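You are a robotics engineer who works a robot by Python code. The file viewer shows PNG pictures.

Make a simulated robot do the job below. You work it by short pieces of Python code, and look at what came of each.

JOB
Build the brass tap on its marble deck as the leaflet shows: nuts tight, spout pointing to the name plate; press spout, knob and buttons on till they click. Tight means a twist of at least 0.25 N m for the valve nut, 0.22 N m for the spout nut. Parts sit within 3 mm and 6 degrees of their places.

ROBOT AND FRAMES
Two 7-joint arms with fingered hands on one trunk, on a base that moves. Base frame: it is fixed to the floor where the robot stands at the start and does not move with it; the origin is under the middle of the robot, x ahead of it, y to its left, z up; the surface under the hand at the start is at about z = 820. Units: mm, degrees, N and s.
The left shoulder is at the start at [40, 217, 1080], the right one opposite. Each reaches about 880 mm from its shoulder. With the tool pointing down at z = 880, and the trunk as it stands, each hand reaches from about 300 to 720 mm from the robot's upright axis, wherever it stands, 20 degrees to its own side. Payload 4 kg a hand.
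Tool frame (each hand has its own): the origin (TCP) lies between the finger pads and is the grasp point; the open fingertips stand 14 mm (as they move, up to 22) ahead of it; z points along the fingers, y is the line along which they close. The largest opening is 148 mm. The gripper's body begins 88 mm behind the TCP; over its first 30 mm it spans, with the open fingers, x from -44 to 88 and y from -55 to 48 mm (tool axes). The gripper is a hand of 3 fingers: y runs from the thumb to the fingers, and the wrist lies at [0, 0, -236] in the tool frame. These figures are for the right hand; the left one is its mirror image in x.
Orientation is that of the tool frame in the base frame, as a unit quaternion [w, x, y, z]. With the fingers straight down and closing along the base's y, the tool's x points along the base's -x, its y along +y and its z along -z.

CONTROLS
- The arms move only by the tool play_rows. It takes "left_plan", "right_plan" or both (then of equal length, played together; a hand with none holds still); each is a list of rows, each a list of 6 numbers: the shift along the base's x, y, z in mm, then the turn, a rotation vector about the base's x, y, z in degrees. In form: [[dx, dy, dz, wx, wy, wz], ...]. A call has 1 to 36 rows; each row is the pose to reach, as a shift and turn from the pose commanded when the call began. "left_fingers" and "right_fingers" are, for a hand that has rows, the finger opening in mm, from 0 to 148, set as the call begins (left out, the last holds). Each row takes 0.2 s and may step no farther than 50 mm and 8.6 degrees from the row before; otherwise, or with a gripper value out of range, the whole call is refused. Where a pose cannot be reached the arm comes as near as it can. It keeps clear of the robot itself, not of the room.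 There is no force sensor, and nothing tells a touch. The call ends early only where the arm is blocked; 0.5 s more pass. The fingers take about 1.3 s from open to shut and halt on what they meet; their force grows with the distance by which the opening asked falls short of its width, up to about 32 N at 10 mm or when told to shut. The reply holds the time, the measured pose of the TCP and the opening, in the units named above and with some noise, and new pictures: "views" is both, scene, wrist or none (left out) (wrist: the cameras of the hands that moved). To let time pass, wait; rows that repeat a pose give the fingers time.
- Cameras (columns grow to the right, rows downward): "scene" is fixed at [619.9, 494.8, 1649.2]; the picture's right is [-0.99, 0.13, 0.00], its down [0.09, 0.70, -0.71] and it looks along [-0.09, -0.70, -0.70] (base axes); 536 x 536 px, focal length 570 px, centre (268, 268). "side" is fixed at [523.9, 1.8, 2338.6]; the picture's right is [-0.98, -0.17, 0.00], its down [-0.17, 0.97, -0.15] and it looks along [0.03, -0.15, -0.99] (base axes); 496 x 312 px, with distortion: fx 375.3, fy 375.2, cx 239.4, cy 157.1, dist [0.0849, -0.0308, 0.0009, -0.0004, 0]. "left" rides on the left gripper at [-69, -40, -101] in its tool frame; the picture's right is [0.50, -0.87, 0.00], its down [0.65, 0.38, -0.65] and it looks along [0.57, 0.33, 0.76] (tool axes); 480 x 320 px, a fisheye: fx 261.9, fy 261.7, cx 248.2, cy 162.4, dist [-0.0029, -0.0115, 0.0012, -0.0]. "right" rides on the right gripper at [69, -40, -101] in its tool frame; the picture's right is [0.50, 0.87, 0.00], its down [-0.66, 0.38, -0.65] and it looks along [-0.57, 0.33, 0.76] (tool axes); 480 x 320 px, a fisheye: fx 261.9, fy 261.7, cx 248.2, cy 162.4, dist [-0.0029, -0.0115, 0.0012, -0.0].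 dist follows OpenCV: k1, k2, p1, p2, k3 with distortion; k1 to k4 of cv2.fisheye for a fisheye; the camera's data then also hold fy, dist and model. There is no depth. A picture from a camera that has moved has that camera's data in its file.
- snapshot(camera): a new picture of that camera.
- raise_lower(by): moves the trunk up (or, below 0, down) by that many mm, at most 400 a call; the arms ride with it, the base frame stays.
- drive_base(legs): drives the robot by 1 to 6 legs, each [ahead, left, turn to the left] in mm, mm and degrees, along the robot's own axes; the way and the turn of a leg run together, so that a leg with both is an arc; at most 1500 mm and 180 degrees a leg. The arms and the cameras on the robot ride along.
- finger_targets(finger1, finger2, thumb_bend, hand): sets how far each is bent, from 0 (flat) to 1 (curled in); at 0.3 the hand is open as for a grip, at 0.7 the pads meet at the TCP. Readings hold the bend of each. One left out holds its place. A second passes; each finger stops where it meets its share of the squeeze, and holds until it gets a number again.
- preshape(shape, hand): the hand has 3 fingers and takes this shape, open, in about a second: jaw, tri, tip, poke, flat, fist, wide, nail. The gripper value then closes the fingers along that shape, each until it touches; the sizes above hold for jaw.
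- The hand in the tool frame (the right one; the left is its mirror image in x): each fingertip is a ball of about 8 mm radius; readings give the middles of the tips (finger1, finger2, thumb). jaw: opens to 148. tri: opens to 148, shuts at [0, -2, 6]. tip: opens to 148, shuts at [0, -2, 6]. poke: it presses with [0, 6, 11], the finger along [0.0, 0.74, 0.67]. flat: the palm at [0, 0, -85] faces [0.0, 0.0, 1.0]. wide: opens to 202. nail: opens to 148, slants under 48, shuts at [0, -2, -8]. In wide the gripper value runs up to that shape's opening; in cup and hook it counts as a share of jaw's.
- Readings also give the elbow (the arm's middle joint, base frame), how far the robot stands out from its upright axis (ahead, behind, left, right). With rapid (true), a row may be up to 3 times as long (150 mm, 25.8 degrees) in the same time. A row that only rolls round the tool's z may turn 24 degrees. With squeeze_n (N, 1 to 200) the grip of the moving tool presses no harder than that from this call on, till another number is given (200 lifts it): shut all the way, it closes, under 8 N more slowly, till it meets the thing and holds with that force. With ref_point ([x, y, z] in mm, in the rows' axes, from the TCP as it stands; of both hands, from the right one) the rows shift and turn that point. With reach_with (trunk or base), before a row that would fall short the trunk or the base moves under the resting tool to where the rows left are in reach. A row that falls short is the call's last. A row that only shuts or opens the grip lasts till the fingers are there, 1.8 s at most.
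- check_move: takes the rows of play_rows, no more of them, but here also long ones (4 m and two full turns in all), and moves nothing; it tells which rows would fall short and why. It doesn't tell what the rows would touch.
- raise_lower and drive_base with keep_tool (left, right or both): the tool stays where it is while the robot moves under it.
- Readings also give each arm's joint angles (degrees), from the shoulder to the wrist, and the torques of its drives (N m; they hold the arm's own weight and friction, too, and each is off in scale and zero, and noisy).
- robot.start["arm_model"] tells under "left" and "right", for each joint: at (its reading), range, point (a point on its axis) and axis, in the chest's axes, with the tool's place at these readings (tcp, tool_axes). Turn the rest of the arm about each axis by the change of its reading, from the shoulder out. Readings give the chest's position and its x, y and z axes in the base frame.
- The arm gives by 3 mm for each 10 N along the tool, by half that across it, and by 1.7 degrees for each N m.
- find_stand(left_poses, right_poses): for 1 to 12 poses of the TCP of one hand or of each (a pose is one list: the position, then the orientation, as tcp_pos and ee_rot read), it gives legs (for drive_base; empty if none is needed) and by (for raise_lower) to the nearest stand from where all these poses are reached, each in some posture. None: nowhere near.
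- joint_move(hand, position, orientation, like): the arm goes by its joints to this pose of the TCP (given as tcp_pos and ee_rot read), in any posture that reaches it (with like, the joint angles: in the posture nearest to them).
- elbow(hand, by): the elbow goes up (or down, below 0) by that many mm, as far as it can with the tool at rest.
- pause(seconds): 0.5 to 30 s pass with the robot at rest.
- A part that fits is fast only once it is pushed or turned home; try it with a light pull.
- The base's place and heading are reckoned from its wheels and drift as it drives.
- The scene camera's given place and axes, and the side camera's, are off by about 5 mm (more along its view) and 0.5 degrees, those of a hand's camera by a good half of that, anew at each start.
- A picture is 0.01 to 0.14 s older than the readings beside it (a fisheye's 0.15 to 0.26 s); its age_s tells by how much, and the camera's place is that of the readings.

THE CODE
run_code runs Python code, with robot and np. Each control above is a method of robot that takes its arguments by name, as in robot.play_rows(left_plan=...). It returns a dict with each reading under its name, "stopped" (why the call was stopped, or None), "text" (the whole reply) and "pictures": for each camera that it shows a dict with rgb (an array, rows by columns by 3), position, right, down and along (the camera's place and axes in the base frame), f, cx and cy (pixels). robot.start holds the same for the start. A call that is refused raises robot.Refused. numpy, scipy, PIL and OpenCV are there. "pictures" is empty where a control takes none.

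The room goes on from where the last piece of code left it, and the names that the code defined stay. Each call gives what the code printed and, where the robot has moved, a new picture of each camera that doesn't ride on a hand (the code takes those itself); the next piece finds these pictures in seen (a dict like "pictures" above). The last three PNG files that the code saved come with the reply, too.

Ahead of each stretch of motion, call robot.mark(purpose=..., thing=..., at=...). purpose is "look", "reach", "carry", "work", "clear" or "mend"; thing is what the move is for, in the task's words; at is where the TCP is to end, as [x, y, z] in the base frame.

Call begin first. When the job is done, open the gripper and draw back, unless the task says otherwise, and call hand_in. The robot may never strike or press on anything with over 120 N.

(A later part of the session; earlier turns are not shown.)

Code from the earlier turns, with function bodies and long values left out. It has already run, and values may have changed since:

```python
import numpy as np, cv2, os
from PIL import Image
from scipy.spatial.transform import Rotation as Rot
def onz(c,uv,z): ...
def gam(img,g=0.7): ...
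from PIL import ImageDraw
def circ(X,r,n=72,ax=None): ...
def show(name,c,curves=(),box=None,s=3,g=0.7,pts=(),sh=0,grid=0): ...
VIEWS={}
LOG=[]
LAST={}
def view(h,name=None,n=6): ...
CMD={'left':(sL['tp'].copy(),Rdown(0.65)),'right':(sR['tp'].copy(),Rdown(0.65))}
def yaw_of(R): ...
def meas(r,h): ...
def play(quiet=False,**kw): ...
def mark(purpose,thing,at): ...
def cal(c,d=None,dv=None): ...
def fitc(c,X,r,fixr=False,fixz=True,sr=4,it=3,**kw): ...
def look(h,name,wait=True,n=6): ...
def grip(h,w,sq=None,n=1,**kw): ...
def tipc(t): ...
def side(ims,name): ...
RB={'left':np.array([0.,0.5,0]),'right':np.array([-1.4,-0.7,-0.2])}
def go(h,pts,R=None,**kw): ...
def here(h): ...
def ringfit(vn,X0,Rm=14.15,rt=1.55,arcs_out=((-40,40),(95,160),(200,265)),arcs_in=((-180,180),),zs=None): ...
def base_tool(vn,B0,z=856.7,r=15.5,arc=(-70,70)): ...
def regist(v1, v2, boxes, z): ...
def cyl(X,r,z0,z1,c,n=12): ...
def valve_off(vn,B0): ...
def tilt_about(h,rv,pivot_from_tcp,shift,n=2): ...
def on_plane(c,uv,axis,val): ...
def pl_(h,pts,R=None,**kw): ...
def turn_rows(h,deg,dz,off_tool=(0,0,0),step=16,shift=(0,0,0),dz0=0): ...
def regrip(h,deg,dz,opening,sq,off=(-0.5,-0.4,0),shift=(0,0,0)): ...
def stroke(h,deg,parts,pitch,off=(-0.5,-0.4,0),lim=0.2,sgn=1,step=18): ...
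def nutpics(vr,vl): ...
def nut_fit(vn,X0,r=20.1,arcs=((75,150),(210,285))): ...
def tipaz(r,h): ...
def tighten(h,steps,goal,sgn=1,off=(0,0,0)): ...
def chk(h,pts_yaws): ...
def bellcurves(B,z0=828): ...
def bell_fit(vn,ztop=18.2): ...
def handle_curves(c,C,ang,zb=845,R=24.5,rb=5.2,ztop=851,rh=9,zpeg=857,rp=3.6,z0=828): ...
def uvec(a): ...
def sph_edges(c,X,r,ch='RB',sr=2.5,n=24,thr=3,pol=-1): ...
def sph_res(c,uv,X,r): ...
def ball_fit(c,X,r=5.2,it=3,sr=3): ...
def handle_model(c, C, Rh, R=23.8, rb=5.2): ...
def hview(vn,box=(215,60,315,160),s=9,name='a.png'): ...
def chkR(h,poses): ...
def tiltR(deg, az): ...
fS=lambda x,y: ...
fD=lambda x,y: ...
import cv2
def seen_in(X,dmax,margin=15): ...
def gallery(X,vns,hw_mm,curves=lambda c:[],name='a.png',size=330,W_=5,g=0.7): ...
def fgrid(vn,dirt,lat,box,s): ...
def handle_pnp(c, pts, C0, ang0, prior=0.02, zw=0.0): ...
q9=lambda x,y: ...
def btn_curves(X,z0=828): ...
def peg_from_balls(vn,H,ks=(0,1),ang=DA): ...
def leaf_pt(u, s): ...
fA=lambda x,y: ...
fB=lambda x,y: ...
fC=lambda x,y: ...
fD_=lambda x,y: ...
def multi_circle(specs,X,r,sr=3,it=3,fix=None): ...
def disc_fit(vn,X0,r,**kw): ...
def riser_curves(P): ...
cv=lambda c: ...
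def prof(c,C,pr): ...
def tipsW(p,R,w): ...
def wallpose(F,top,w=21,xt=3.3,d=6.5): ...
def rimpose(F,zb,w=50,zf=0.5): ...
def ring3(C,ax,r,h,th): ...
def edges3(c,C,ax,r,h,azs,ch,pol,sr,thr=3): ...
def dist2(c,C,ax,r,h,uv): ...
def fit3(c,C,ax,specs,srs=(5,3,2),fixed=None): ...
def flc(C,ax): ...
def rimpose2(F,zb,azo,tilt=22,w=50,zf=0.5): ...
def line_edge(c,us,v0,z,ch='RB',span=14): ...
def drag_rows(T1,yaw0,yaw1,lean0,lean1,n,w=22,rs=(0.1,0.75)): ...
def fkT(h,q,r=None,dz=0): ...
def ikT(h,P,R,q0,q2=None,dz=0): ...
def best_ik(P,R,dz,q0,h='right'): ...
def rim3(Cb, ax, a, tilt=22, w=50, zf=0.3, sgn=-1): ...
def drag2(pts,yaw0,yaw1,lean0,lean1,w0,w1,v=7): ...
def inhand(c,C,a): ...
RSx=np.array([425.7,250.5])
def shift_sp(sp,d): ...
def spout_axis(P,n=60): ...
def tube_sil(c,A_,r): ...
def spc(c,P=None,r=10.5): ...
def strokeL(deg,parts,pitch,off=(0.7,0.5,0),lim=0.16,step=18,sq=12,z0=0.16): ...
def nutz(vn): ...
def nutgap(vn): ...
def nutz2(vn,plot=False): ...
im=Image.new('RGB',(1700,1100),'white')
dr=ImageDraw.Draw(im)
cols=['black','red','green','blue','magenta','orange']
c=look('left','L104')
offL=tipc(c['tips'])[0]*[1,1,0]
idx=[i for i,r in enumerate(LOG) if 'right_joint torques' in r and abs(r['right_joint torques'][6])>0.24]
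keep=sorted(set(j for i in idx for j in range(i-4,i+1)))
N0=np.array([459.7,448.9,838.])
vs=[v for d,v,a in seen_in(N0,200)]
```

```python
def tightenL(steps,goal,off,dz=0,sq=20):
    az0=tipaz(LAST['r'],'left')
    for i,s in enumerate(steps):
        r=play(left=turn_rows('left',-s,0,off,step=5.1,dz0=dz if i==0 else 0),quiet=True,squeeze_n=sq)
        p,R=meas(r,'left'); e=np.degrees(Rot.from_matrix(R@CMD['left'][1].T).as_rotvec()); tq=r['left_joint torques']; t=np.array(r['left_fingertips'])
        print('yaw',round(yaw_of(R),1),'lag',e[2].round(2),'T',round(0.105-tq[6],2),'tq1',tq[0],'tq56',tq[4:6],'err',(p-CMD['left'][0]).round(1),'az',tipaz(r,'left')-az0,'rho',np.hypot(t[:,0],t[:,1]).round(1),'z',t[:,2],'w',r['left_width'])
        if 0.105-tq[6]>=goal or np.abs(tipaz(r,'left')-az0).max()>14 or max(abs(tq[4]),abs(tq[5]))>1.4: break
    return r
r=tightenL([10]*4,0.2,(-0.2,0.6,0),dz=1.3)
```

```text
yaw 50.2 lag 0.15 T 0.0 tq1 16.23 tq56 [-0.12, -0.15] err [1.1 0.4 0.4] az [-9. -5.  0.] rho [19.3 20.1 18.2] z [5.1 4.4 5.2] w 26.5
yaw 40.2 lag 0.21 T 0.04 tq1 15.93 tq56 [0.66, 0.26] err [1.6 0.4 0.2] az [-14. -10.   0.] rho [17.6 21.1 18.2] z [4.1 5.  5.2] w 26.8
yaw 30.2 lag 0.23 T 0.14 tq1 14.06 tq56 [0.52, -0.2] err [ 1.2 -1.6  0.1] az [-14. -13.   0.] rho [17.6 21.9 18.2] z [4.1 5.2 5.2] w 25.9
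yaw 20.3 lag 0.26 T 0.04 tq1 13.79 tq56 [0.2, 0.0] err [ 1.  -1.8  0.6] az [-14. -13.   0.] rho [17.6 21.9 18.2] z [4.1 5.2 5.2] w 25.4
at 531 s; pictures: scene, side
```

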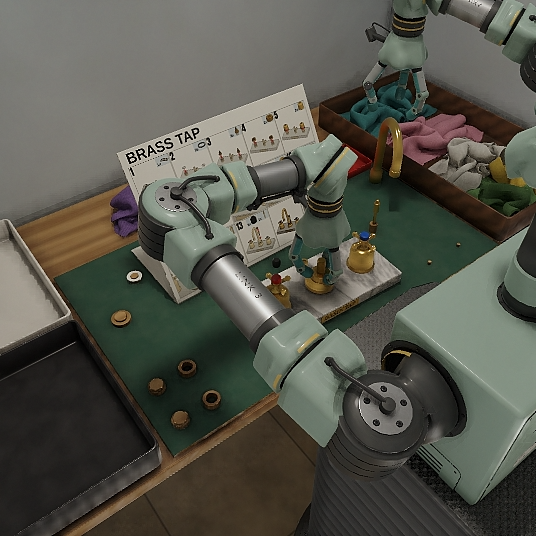

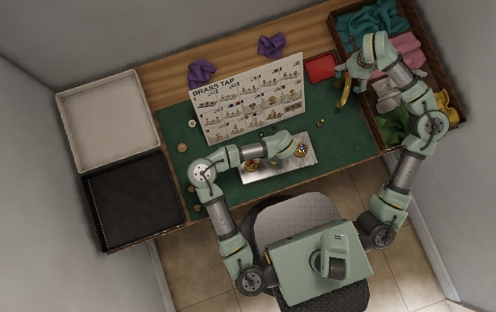

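```python
c=look('left','L105'); print(LAST['r']['left_joint torques'],c['tips'])
i104=show(None,cal('L104'),s=6,sh=0.7,g=0.6,box=(170,60,330,210))
tw=c['tp']+c['tips']@c['tR'].T
i105=show(None,cal('L105'),s=6,sh=0.7,g=0.6,box=(170,60,330,210),curves=[circ([RSx[0],RSx[1],922.2],6.4,36),circ([RSx[0],RSx[1],891.6],17.7,60)]+[circ(t,8,30,ax=t-c['position']) for t in tw])
side([i104,i105],'a.png')
cs=view('scene','S15'); gallery(np.array([RSx[0],RSx[1],890.]),['S15'],50,name='b.png',size=800,W_=1)
```

```text
L105 tcp [425.14 249.58 894.57] err [ 0.55 -0.82  1.38] rerr [ 0.09 -0.22  0.16] read-cam [ 1.16  0.72 -0.46] w 25.1
[14.84, 0.65, 6.07, -0.42, 0.24, 0.17, 0.12] [[-12.6  12.3   4.1]
 [ 21.    5.5   5.2]
 [  0.7 -18.2   5.2]]
at 532 s; pictures: scene, side, a.png, b.png
```

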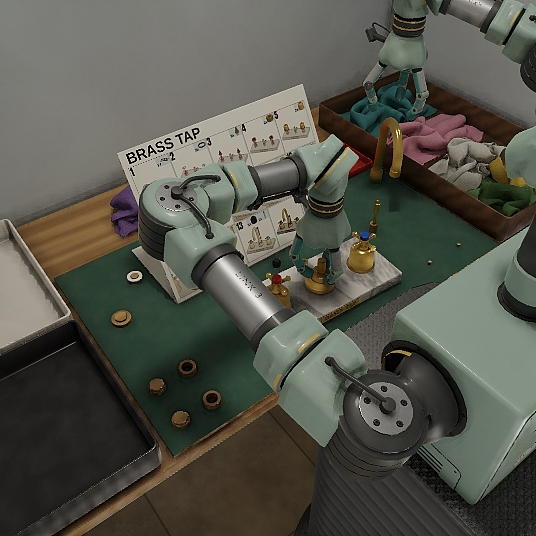

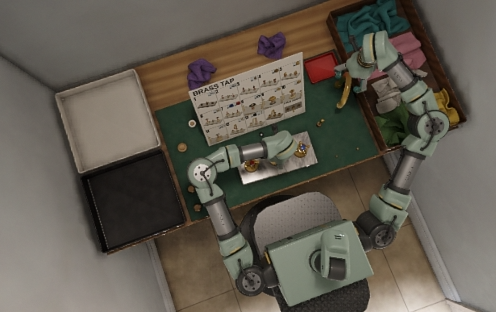

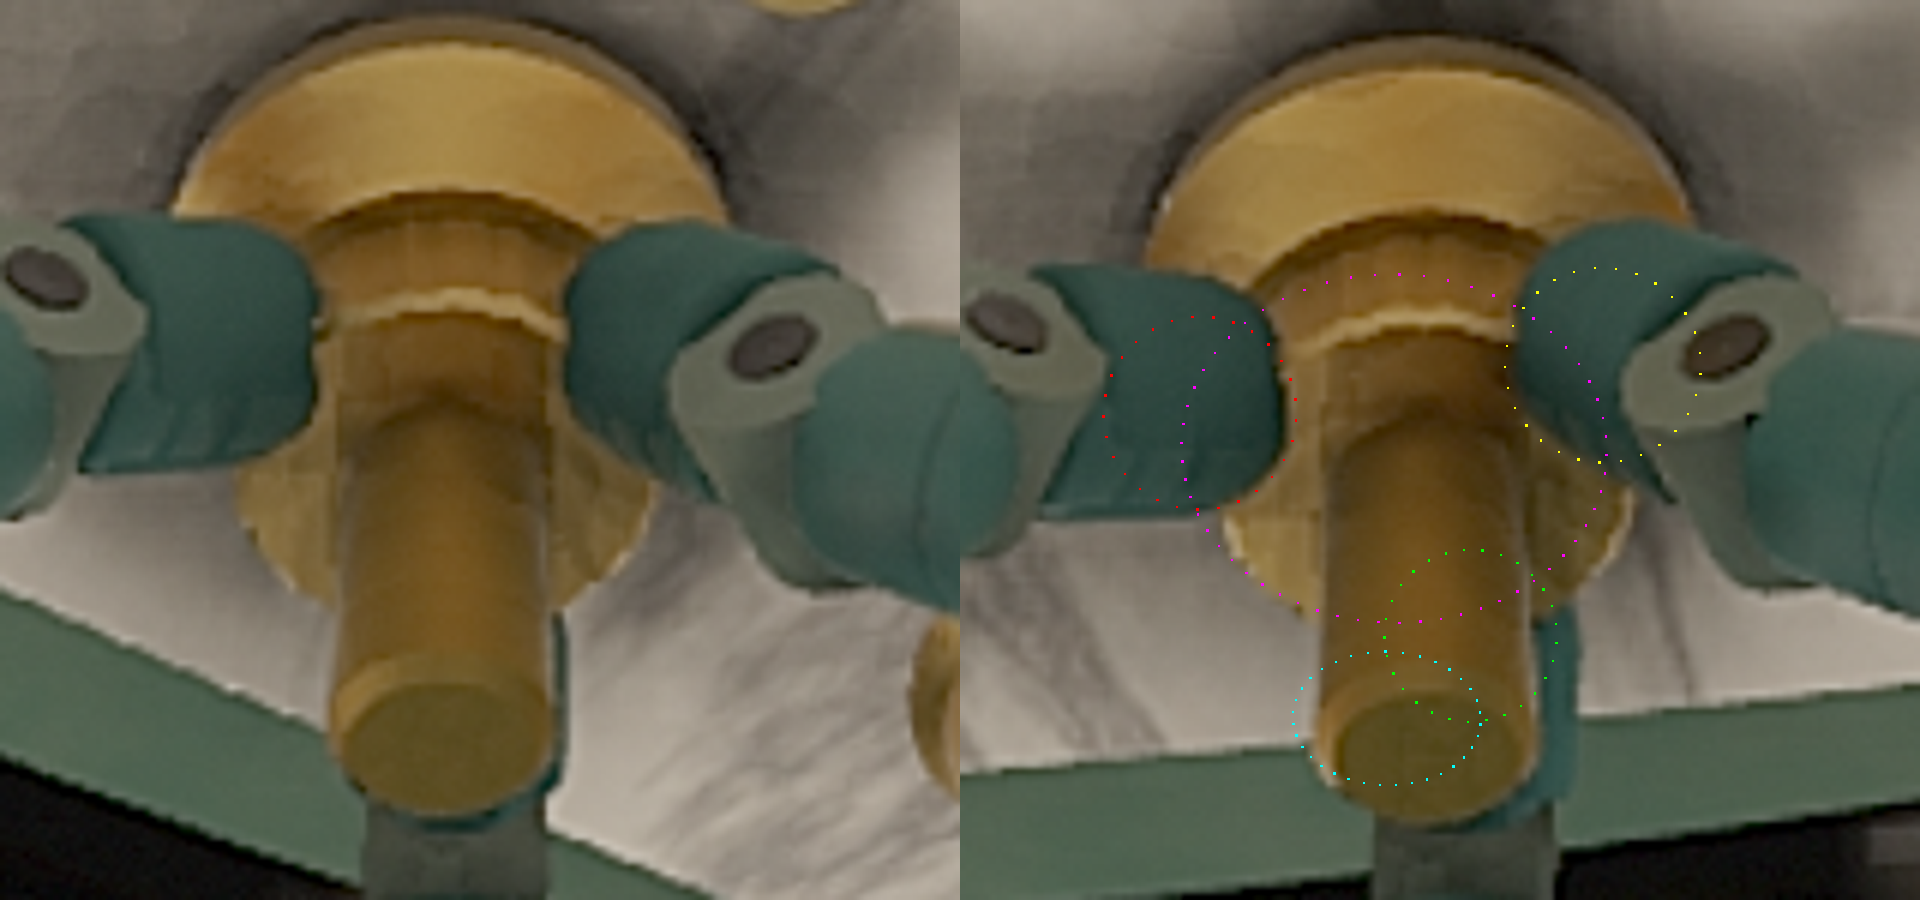

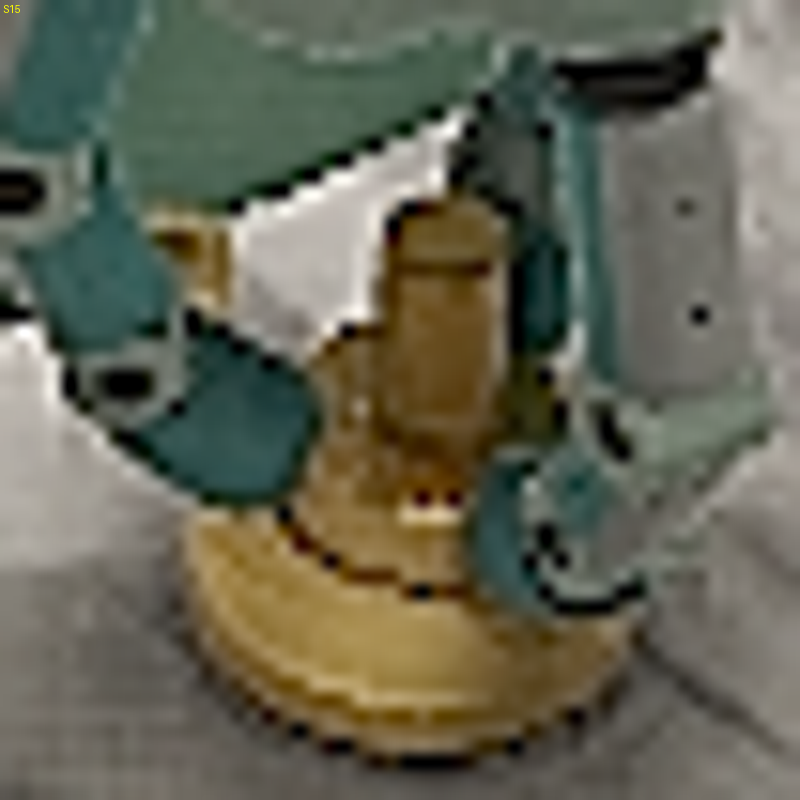

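```python
cR=view('right','R79'); a=np.asarray(VIEWS['R78']['rgb'],float); b=np.asarray(cR['rgb'],float)
def shift_of(a,b,box):
    g=lambda x:np.float32(x[box[1]:box[3],box[0]:box[2]].mean(2))
    W=np.eye(2,3,dtype=np.float32); cc,W=cv2.findTransformECC(g(a),g(b),W,cv2.MOTION_TRANSLATION,(3,100,1e-6),None,1); return W[:,2].round(2),round(cc,3)
for nm,bx in [('deck BL',(0,108,40,135)),('deck BR',(120,150,155,190)),('leaflet',(60,20,140,60)),('box',(340,20,440,80)),('pins',(185,165,260,195))]: print(nm,shift_of(a,b,bx))
for vn in ['L104','L105']:
    T,rr,uv,e=fitc(cal(vn),[RSx[0]+(1 if vn=='L105' else 0),RSx[1]-(2 if vn=='L105' else 0),922.2],6.4,ch='RmG',pol=0,sr=6,fixr=True); print(vn,T.round(1),len(uv),e, cal(vn)['position'].round(1))
c=cal('L105'); print(onz(c,np.array([170+(1428-960)/6,60+755/6]),922.2), onz(cal('L104'),np.array([170+442/6,60+745/6]),922.2))
side([show(None,VIEWS['R78'],s=4,box=(0,90,180,230)),show(None,cR,s=4,box=(0,90,180,230))],'a.png')
```

```text
deck BL (array([0.72, 1.17], dtype=float32), 0.996)
deck BR (array([0.38, 0.47], dtype=float32), 0.98)
leaflet (array([0.98, 1.77], dtype=float32), 0.992)
box (array([ 0.23, -0.  ], dtype=float32), 0.997)
pins (array([0.15, 0.82], dtype=float32), 0.979)
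L104 [423.7 249.4 922.2] 21 0.3399548268233037 [492.1 286.6 997.1]
L105 [422.8 249.9 922.2] 14 0.3196809325973589 [499.3 234.7 998.4]
[421.966 248.306 922.2  ] [424.727 249.555 922.2  ]
at 532 s; pictures: a.png
```

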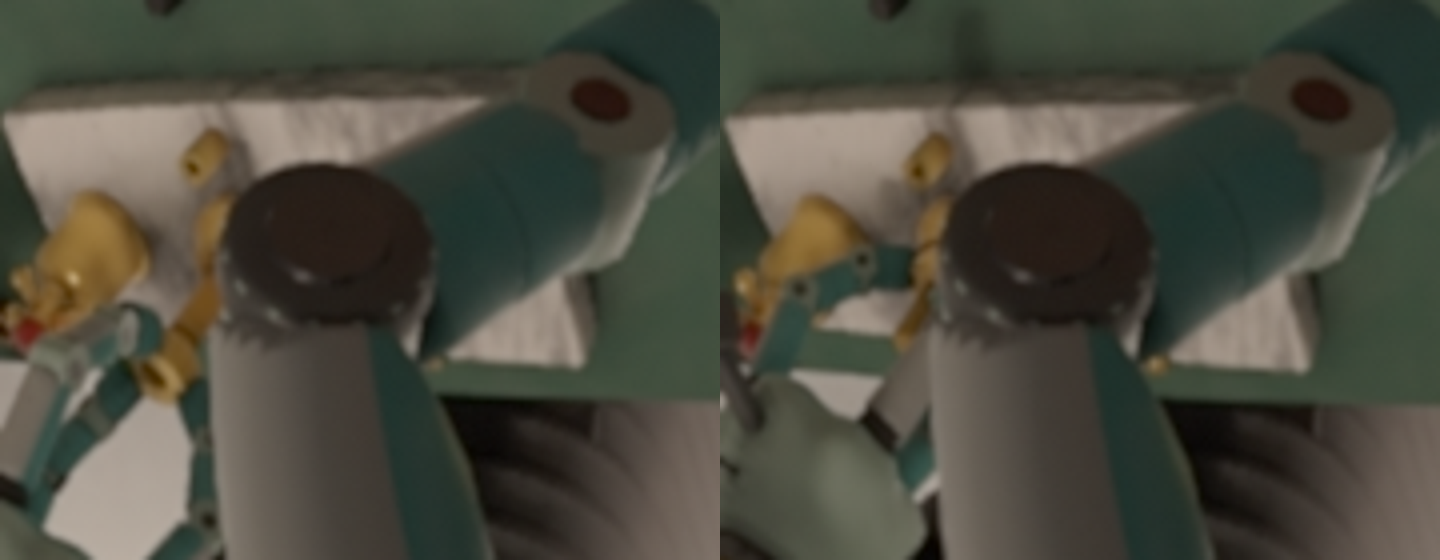

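```python
a=np.asarray(VIEWS['S14']['rgb'],float); b=np.asarray(VIEWS['S15']['rgb'],float); cS=cal('S14')
for nm,bx,z in [('cup front',(165,405,195,432),845),('cups',(140,372,170,398),845),('white washer',(120,265,145,288),845),('mat FL corner',(155,435,190,465),829),('leaflet TL',(110,135,170,175),1060),('leaflet TR',(275,80,315,125),1060),('deck FL',(250,325,290,352),856),('black tray',(100,440,165,490),860),('white tray',(20,290,80,340),870),('box',(320,95,360,135),890),('red tray',(335,140,366,180),835),('pin2',(450,236,465,252),835),('purple',(108,185,135,240),840)]:
    try:
        s,cc=shift_of(a,b,bx); p=np.array([(bx[0]+bx[2])/2,(bx[1]+bx[3])/2]); print(nm,s,cc,(onz(cS,p+s,z)-onz(cS,p,z)).round(1)[:2],onz(cS,p,z).round(0))
    except Exception as e: print(nm,'fail')
print(LAST['r']['robot x, y, heading'])
```

```text
cup front [-7.19  6.88] 0.342 [-3.8 15.3] [340. 609. 845.]
cups fail
white washer [1.98 0.14] 0.824 [-2.7 -3. ] [671. 524. 845.]
mat FL corner [ 0.38 -0.34] 0.795 [ 0.1 -0.8] [308. 643. 829.]
leaflet TL fail
leaflet TR [2.27 0.18] 0.962 [-3.4 -3.3] [ 713.   87. 1060.]
deck FL [ 0.99 14.11] 0.728 [-25.6  17. ] [376. 404. 856.]
black tray [-0.02 -0.05] 0.9 [ 0.1 -0. ] [307. 707. 860.]
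white tray [0.05 0.01] 0.981 [-0.1 -0.1] [648. 696. 870.]
box [ 0.05 -0.02] 0.945 [-0.  -0.2] [ 833. -164.  890.]
red tray [ 4.63 -1.98] 0.676 [ -0.5 -15.2] [ 721. -106.  835.]
pin2 fail
purple [ 0.75 -0.34] 0.874 [ 0.1 -1.9] [872. 450. 840.]
[251.3, 119.1, -59.6]
at 532 s; pictures: none, as the robot has not moved
```

```python
def overlay(a,b,box,s=3):
    ga=gam(a,0.7).mean(2); gb=gam(b,0.7).mean(2); im=np.stack([ga,gb,gb],2)
    return Image.fromarray(im.astype(np.uint8)).crop(box).resize(((box[2]-box[0])*s,(box[3]-box[1])*s),Image.BICUBIC)
overlay(a,b,(30,70,530,480),3).save('a.png')
a2=np.asarray(VIEWS['D2']['rgb'],float); b2=np.asarray(view('side','D3')['rgb'],float)
overlay(a2,b2,(120,20,400,240),5).save('b.png')
```

```text
at 532 s; pictures: a.png, b.png
```

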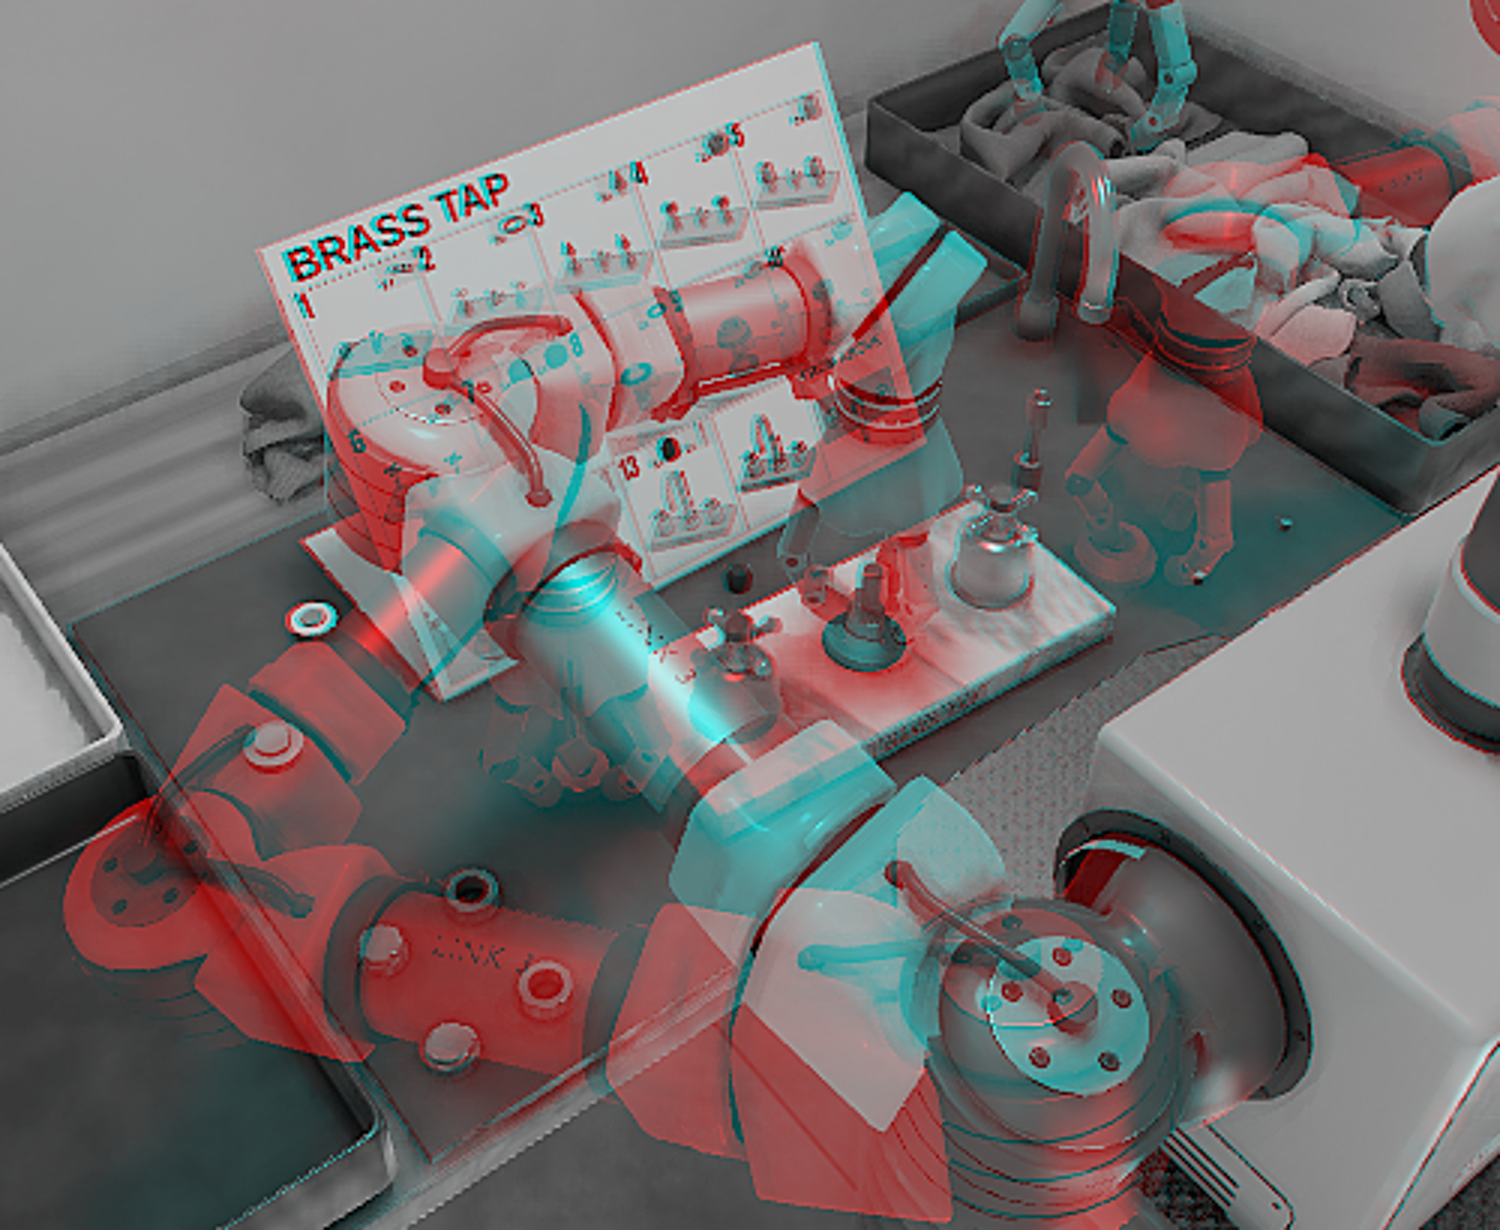

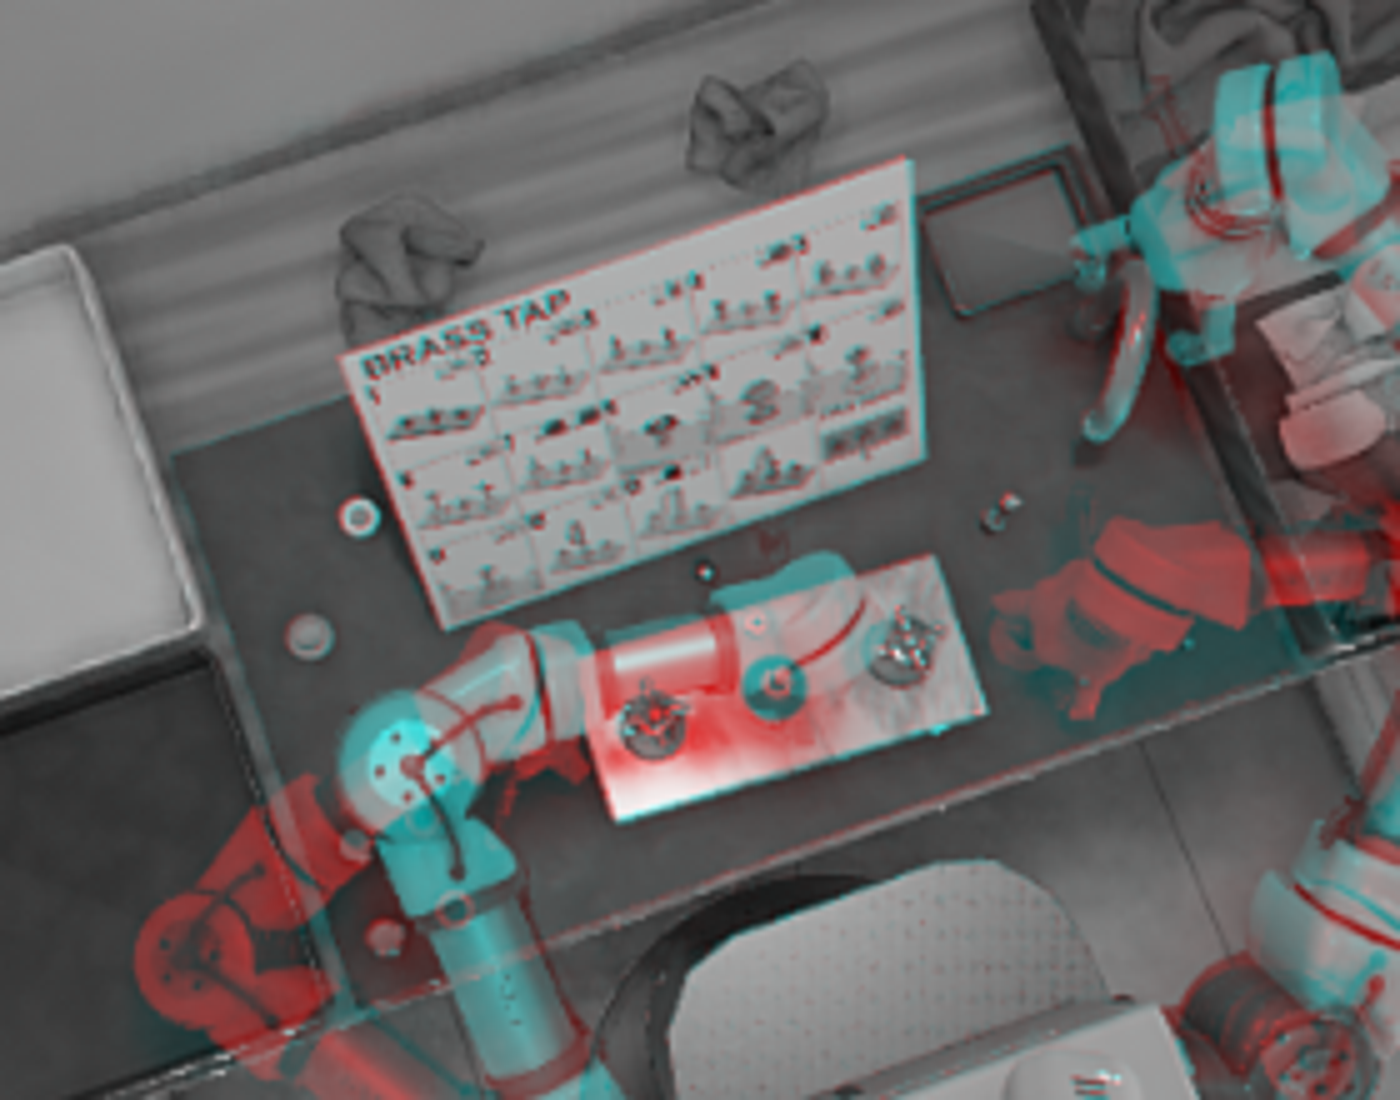

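```python
mark('mend','spout nut',[422.4,248.8,892.6])
first=np.array([-3.2,-1.6,0.0])
pl=[(first*0.5,np.zeros(3))]+[(dp+first+[0,0,-1.0*(i+1)/6],rv) for i,(dp,rv) in enumerate(turn_rows('left',130,0,(0,0,0),step=22))]
r=play(left=pl,left_fingers=42,rapid=True,squeeze_n=9)
c=look('left','L106'); print(LAST['r']['left_joint torques'],c['tips'])
def riser_top(vn,X0):
    c=cal(vn); T,rr,uv,e=fitc(c,[X0[0],X0[1],922.2],6.9,ch='RB',pol=-1,sr=5,arc=(100,260),fixr=True); return T,len(uv),round(e,2)
print(riser_top('L106',[422.4,248.8]))
N_,rr,uv,e=fitc(cal('L106'),[422.4,248.8,891.2],17.5,ch='RB',pol=-1,sr=4,arc=[(75,140),(-140,-75)]); print('nut',N_.round(1),round(rr,2),len(uv),round(e,2))
show('a.png',cal('L106'),s=7,sh=0.7,g=0.6,box=(170,60,330,210),curves=[circ([422.4,248.8,922.2],6.4,36),circ([422.4,248.8,891.2],17.5,60),circ([422.4,248.8,879.3],20,60)])
```

```text
t=533.7 left p=[421.3 249.  891.1] err=[-0.1  0.2 -1.1] yaw=150.1 rerr=[-0.14  0.08  0.09] w=43.0 q=[90.7, 9.5, -82.1, 108.0, -128.0, 120.2, 117.2]
   tips=[[-24.2, 14.9, 6.2], [25.3, 13.3, 5.4], [-0.2, -28.9, 5.5]] tq=[17.05, 0.63, 8.13, -0.04, 0.0, 0.03, 0.19]
L106 tcp [422.15 248.32 890.97] err [ 0.76 -0.48 -1.22] rerr [-0.12  0.26  0.01] read-cam [-1.38  0.41  0.05] w 43.0
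[17.83, 0.47, 7.81, -0.54, -0.03, 0.09, 0.11] [[-24.2  14.9   6.2]
 [ 25.3  13.3   5.4]
 [ -0.2 -28.9   5.5]]
(array([422.278, 248.382, 922.2  ]), 19, 0.3)
nut [422.2 248.2 891.2] 17.97 13 0.29
at 534 s; pictures: scene, side, a.png
```

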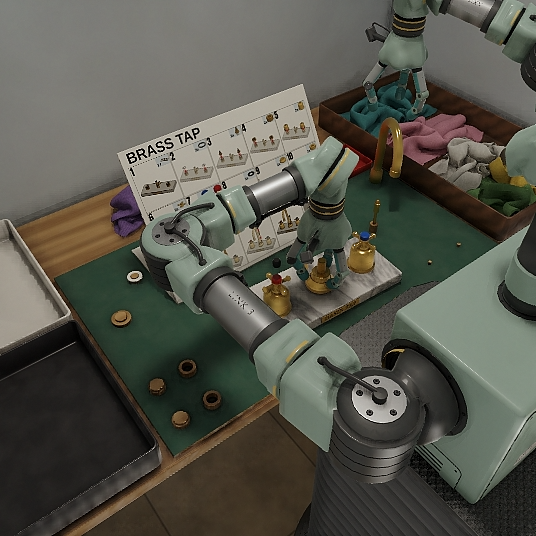

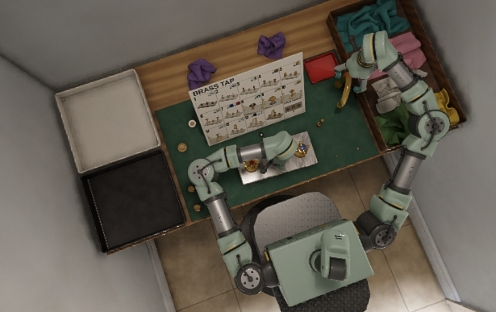

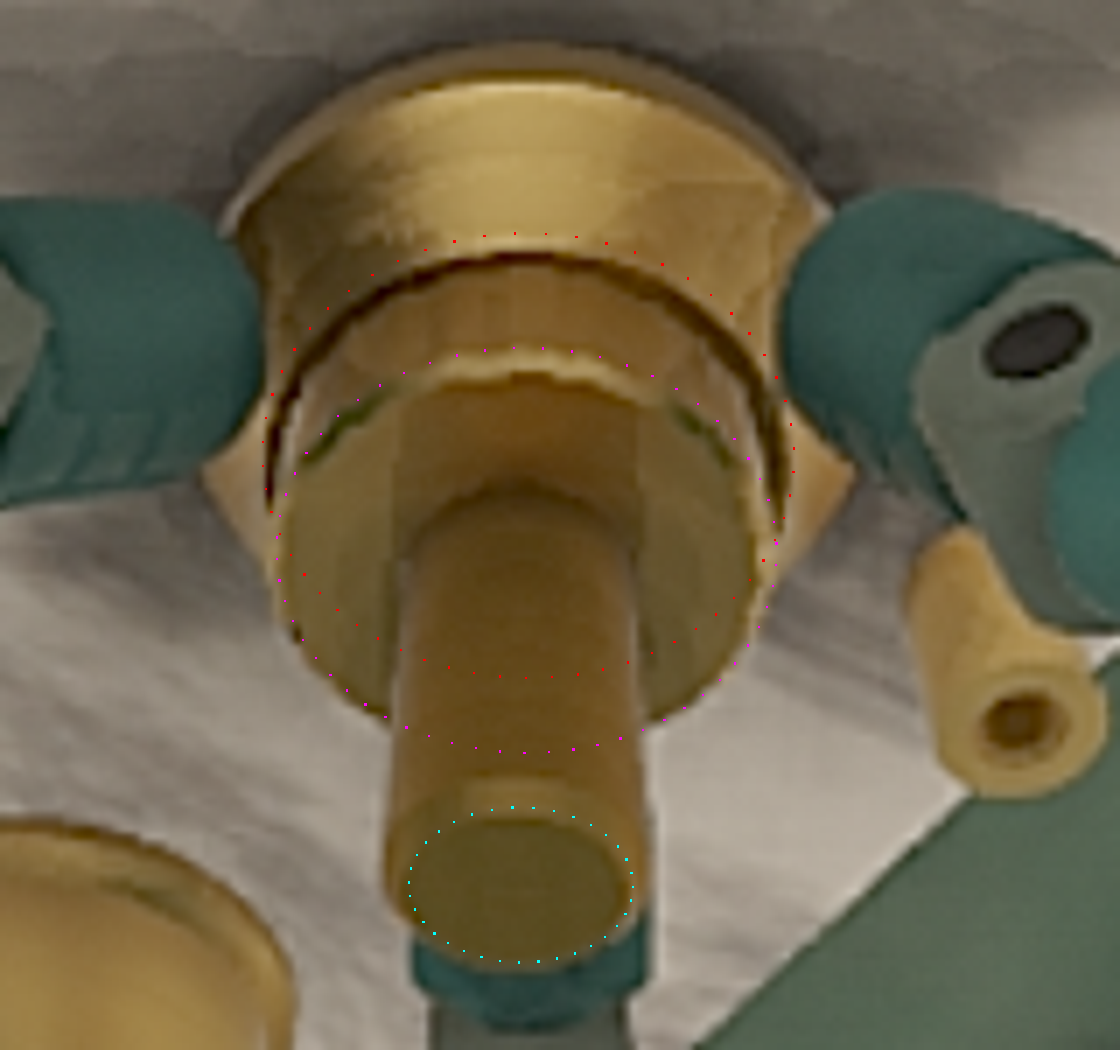

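```python
RSx=np.array([422.3,248.3])
mark('work','spout nut',[RSx[0],RSx[1],891.5])
r=grip('left',0,9)
c=look('left','L107'); print(LAST['r']['left_joint torques'],c['tips'],tipc(c['tips']))
i107=show(None,cal('L107'),s=6,sh=0.7,g=0.6,box=(170,60,330,210)); i107.save('a.png')
```

```text
t=535.4 left p=[420.3 248.3 893.8] err=[-1.1 -0.5  1.6] yaw=150.1 rerr=[0.02 0.36 0.09] w=30.1 q=[90.8, 9.5, -82.0, 108.0, -127.8, 120.3, 117.1]
   tips=[[-19.0, 11.2, 5.0], [19.7, 11.5, 6.1], [-0.2, -22.0, 4.8]] tq=[15.1, 0.15, 5.8, -0.8, -0.49, -0.97, 0.02]
L107 tcp [422.74 247.45 894.46] err [ 1.35 -1.34  2.27] rerr [-0.11  0.24 -0.01] read-cam [-3.93  0.44 -1.26] w 27.9
[14.53, 0.24, 5.17, -0.81, -0.57, -0.43, 0.03] [[-15.9   9.9   4.9]
 [ 18.1   9.7   4.8]
 [  0.3 -20.2   4.5]] (array([ 1.04 , -0.392,  4.733]), np.float64(11.821585195746081))
at 536 s; pictures: scene, side, a.png
```

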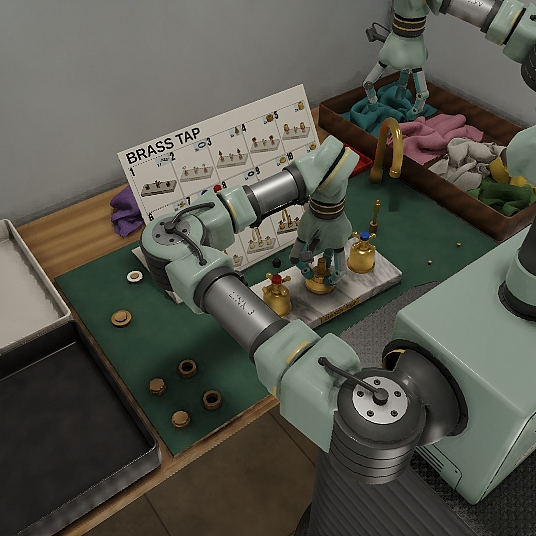

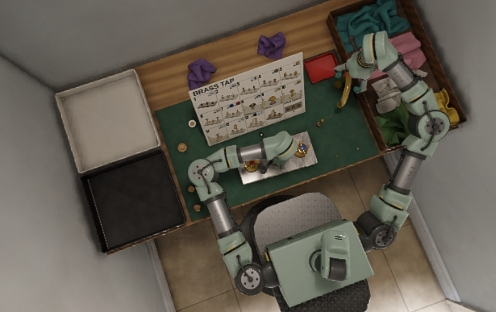

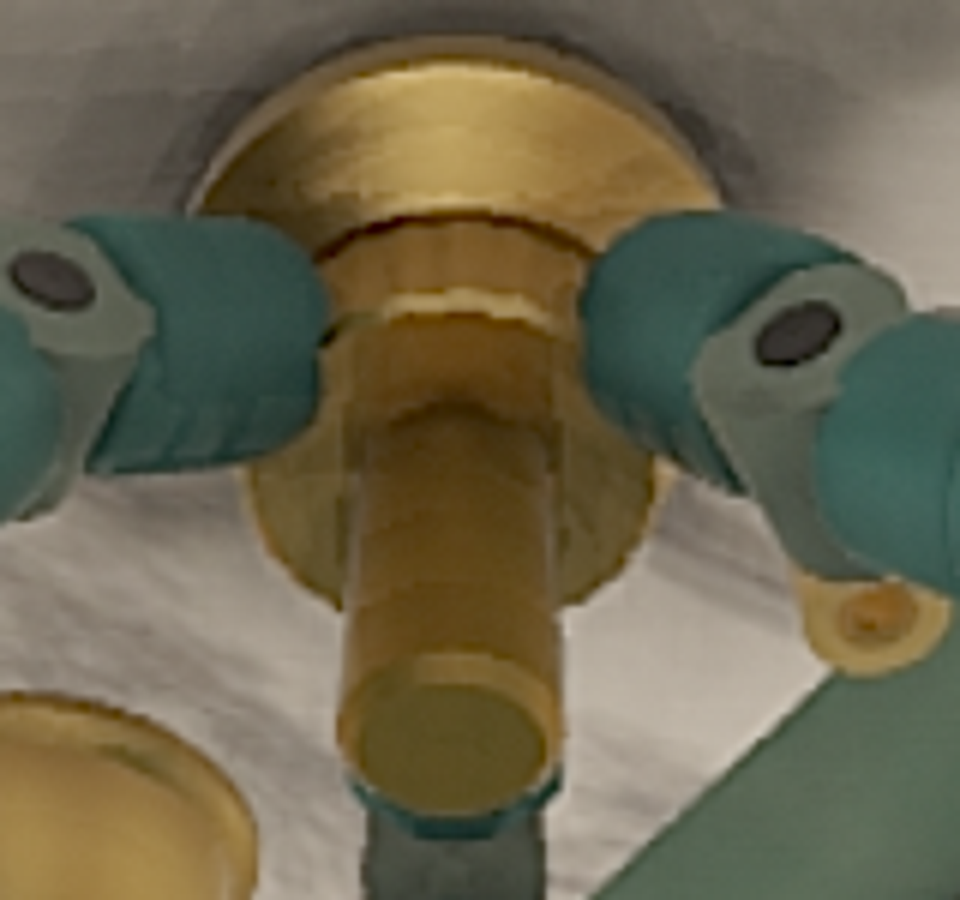

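```python
r=tightenL([8]*4,0.28,(0.5,-0.2,0),sq=9)
c=look('left','L108'); print(LAST['r']['left_joint torques'],c['tips'],riser_top('L108',RSx))
z107=show(None,cal('L107'),s=11,sh=1.0,g=0.6,box=(205,85,285,165)); z108=show(None,cal('L108'),s=11,sh=1.0,g=0.6,box=(205,85,285,165)); side([z107,z108],'a.png')
```

```text
yaw 142.1 lag 0.14 T 0.03 tq1 15.27 tq56 [-0.2, -0.34] err [-0.7 -0.7  2. ] az [-1.  0.  0.] rho [18.9 20.5 20.2] z [5.7 4.8 4.5] w 27.3
yaw 134.3 lag 0.31 T 0.02 tq1 14.29 tq56 [-0.43, -0.38] err [-0.3 -0.   2.1] az [1. 0. 0.] rho [19.4 20.5 20.2] z [5.  4.8 4.5] w 27.0
yaw 126.4 lag 0.42 T 0.14 tq1 13.88 tq56 [-0.34, -0.67] err [-0.1  0.5  2.1] az [-2. -1.  0.] rho [19.  21.4 20.2] z [6.  4.9 4.5] w 26.7
yaw 118.6 lag 0.56 T 0.1 tq1 13.44 tq56 [-0.74, -0.91] err [-0.   0.3  2. ] az [-2.  0.  1.] rho [19.  21.6 20.1] z [6.  4.8 7.1] w 26.7
L108 tcp [422.43 248.32 894.58] err [ 0.93 -0.75  2.39] rerr [ 0.18 -0.05  0.15] read-cam [-1.01  0.88 -1.14] w 26.8
[15.14, -0.14, 6.34, -0.61, -0.44, -0.11, 0.15] [[-16.9   9.3   5.1]
 [ 17.8   9.7   5. ]
 [ -0.5 -20.5   6. ]] (array([423.426, 246.396, 922.2  ]), 21, 0.25)
at 543 s; pictures: scene, side, a.png
```

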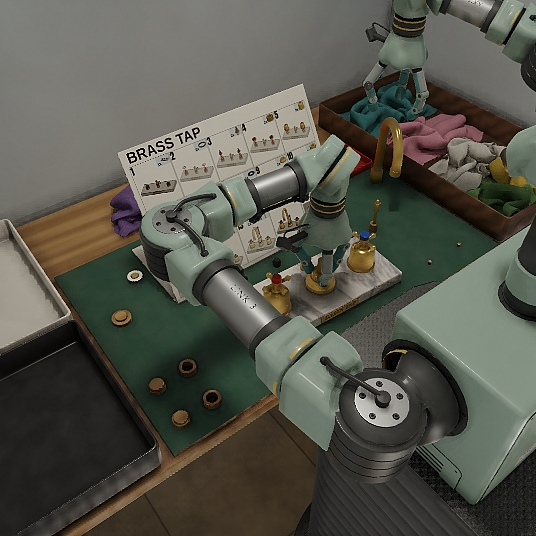

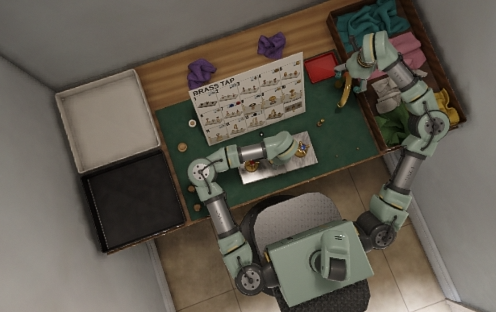

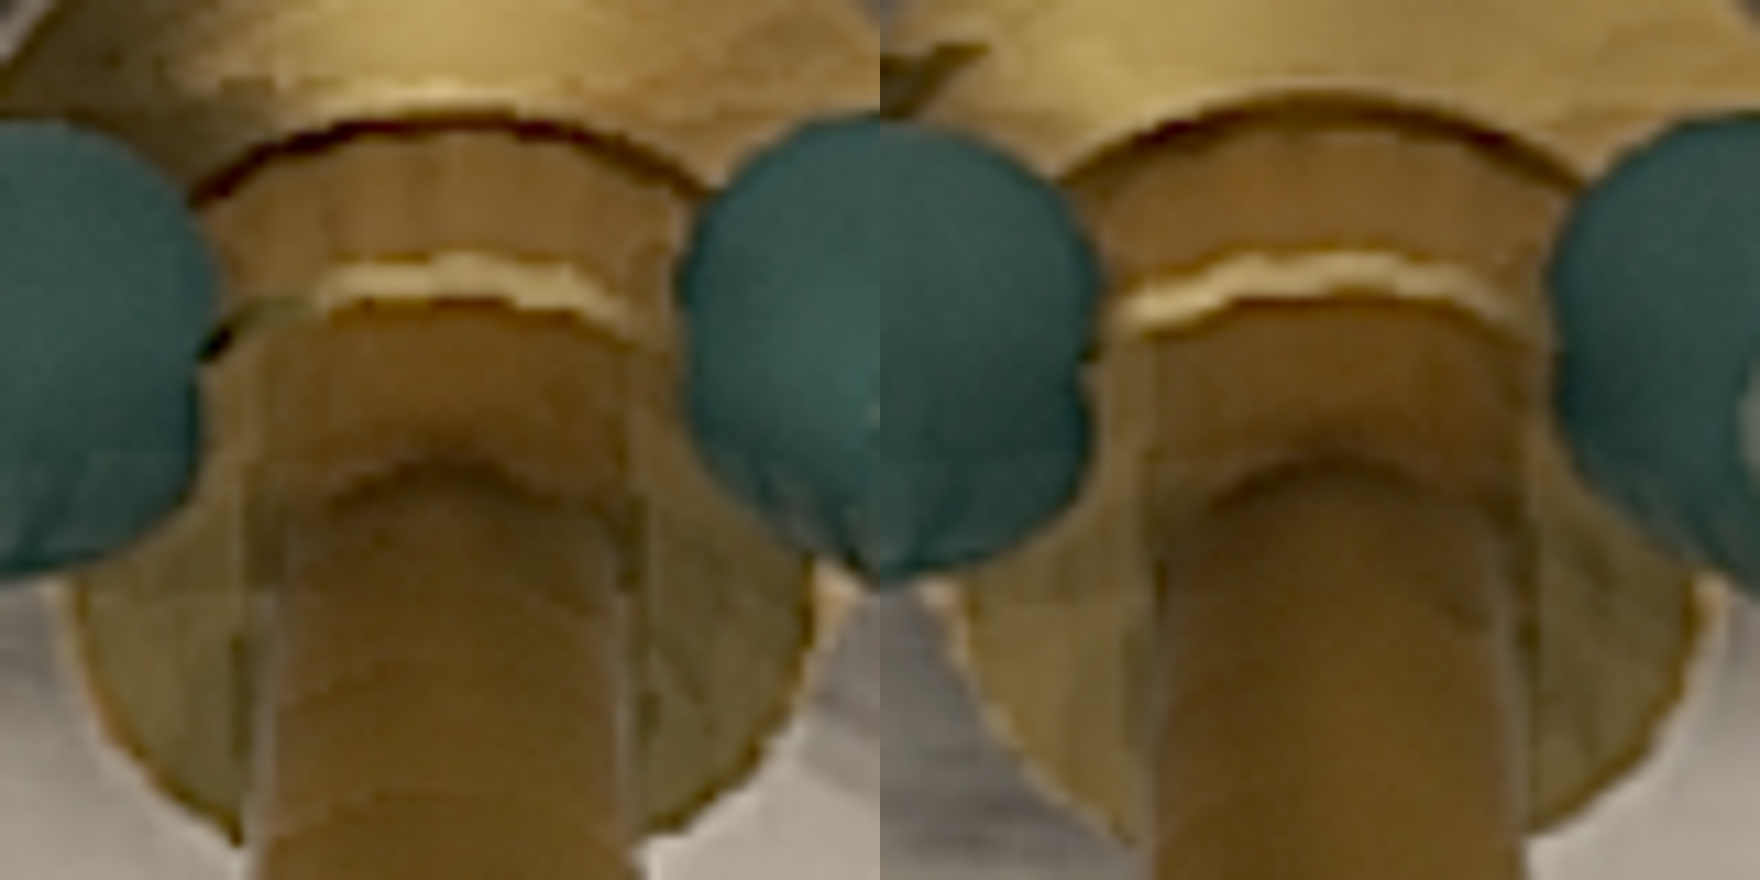

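```python
def tightenL(steps,goal,off,dz=0,sq=20,azlim=8,step=10.1):
    az0=tipaz(LAST['r'],'left')
    for i,s in enumerate(steps):
        r=play(left=turn_rows('left',-s,0,off,step=step,dz0=dz if i==0 else 0),quiet=True,squeeze_n=sq,rapid=True)
        p,R=meas(r,'left'); e=np.degrees(Rot.from_matrix(R@CMD['left'][1].T).as_rotvec()); tq=r['left_joint torques']; t=np.array(r['left_fingertips'])
        print(round(r['time'],1),'yaw',round(yaw_of(R),1),'lag',e[2].round(2),'T',round(0.105-tq[6],2),'tq1',tq[0],'tq56',tq[4:6],'err',(p-CMD['left'][0]).round(1),'az',tipaz(r,'left')-az0,'rho',np.hypot(t[:,0],t[:,1]).round(1),'z',t[:,2],'w',r['left_width'])
        if 0.105-tq[6]>=goal or np.abs(tipaz(r,'left')-az0).max()>azlim or max(abs(tq[4]),abs(tq[5]))>1.4: break
    return r
r=tightenL([15]*6,0.24,(0.3,-0.3,0),sq=9,step=7.6)
b=np.asarray(view('scene','S16')['rgb'],float); a=np.asarray(VIEWS['S15']['rgb'],float)
def matshift(a,b):
    for nm,bx,z in [('cup',(165,405,195,432),845),('leaflet TR',(285,80,315,125),1060),('pin2',(448,236,468,254),835)]:
        try:
            g=lambda x:cv2.GaussianBlur(np.float32(x.mean(2)),(0,0),1.0)[bx[1]:bx[3],bx[0]:bx[2]]
            W=np.eye(2,3,dtype=np.float32); cc,W=cv2.findTransformECC(g(a),g(b),W,cv2.MOTION_TRANSLATION,(3,100,1e-6),None,1); s=W[:,2]
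            p=np.array([(bx[0]+bx[2])/2,(bx[1]+bx[3])/2]); print(nm,s.round(2),round(cc,3),(onz(cS,p+s,z)-onz(cS,p,z)).round(1)[:2])
        except Exception as e: print(nm,'fail')
matshift(a,b)
```

```text
STOPPED stopped in row 2 (left hand): the arm was blocked; the commanded pose is now the measured one
time: 544.7
left_tcp_pos: [425.9, -241.8, 894.6]
left_ee_rot: [0.0, -0.378, 0.926, 0.0]
left_width: 25.9
left_shape: jaw
left_bend: [0.65, 0.63, 0.63]
left_fingertips: [[-14.1, 11.9, 6.7], [20.1, 6.6, 4.8], [-0.5, -20.5, 6.0]]
left_joint angles: [95.2, 9.7, -86.7, 107.9, -121.2, 113.0, 75.4]
left_joint torques: [16.7, 0.44, 7.52, -0.65, 0.0, -0.04, 0.08]
left_elbow: [670.6, -103.8, 1116.1]
right_tcp_pos: [225.2, -542.3, 1062.2]
right_ee_rot: [0.001, 0.712, -0.702, 0.002]
right_width: 71.1
right_shape: jaw
right_bend: [0.51, 0.51, 0.51]
right_fingertips: [[37.3, 21.9, 6.0], [-38.1, 22.4, 6.4], [0.0, -42.9, 5.4]]
right_joint angles: [120.9, 42.1, -105.5, 67.6, -118.7, 130.3, -83.0]
right_joint torques: [17.1, -4.28, 5.51, -2.13, -0.01, -0.06, -0.1]
right_elbow: [21.3, -358.9, 1224.7]
left joints allow a turn about the tool's z of: [250.0, -120.0]
trunk travel left (down, up): [-253.0, 253.0]
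robot x, y, heading: [251.3, 119.1, -59.5]
stands out: [663.0, 276.0, 305.0, 512.0]
chest position: [253.2, 112.0, 1082.7]
chest axes: [[0.5054, -0.8629, -0.0042], [0.8629, 0.5054, 0.0008], [0.0014, -0.004, 1.0]]
stopped in row 2 (left hand): the arm was blocked; the commanded pose is now the measured one
544.7 yaw 104.7 lag 1.66 T 0.02 tq1 16.7 tq56 [0.0, -0.04] err [-0.3  0.6  2.4] az [-11. -11.   0.] rho [18.5 21.2 20.5] z [6.7 4.8 6. ] w 25.9
cup [ 0.26 -0.69] 0.975 [ 0.8 -0.9]
leaflet TR [ 0.34 -0.39] 0.978 [ 0.8 -1.6]
pin2 [ 0.23 -0.27] 0.933 [ 0.3 -1.1]
at 545 s; pictures: scene, side
```

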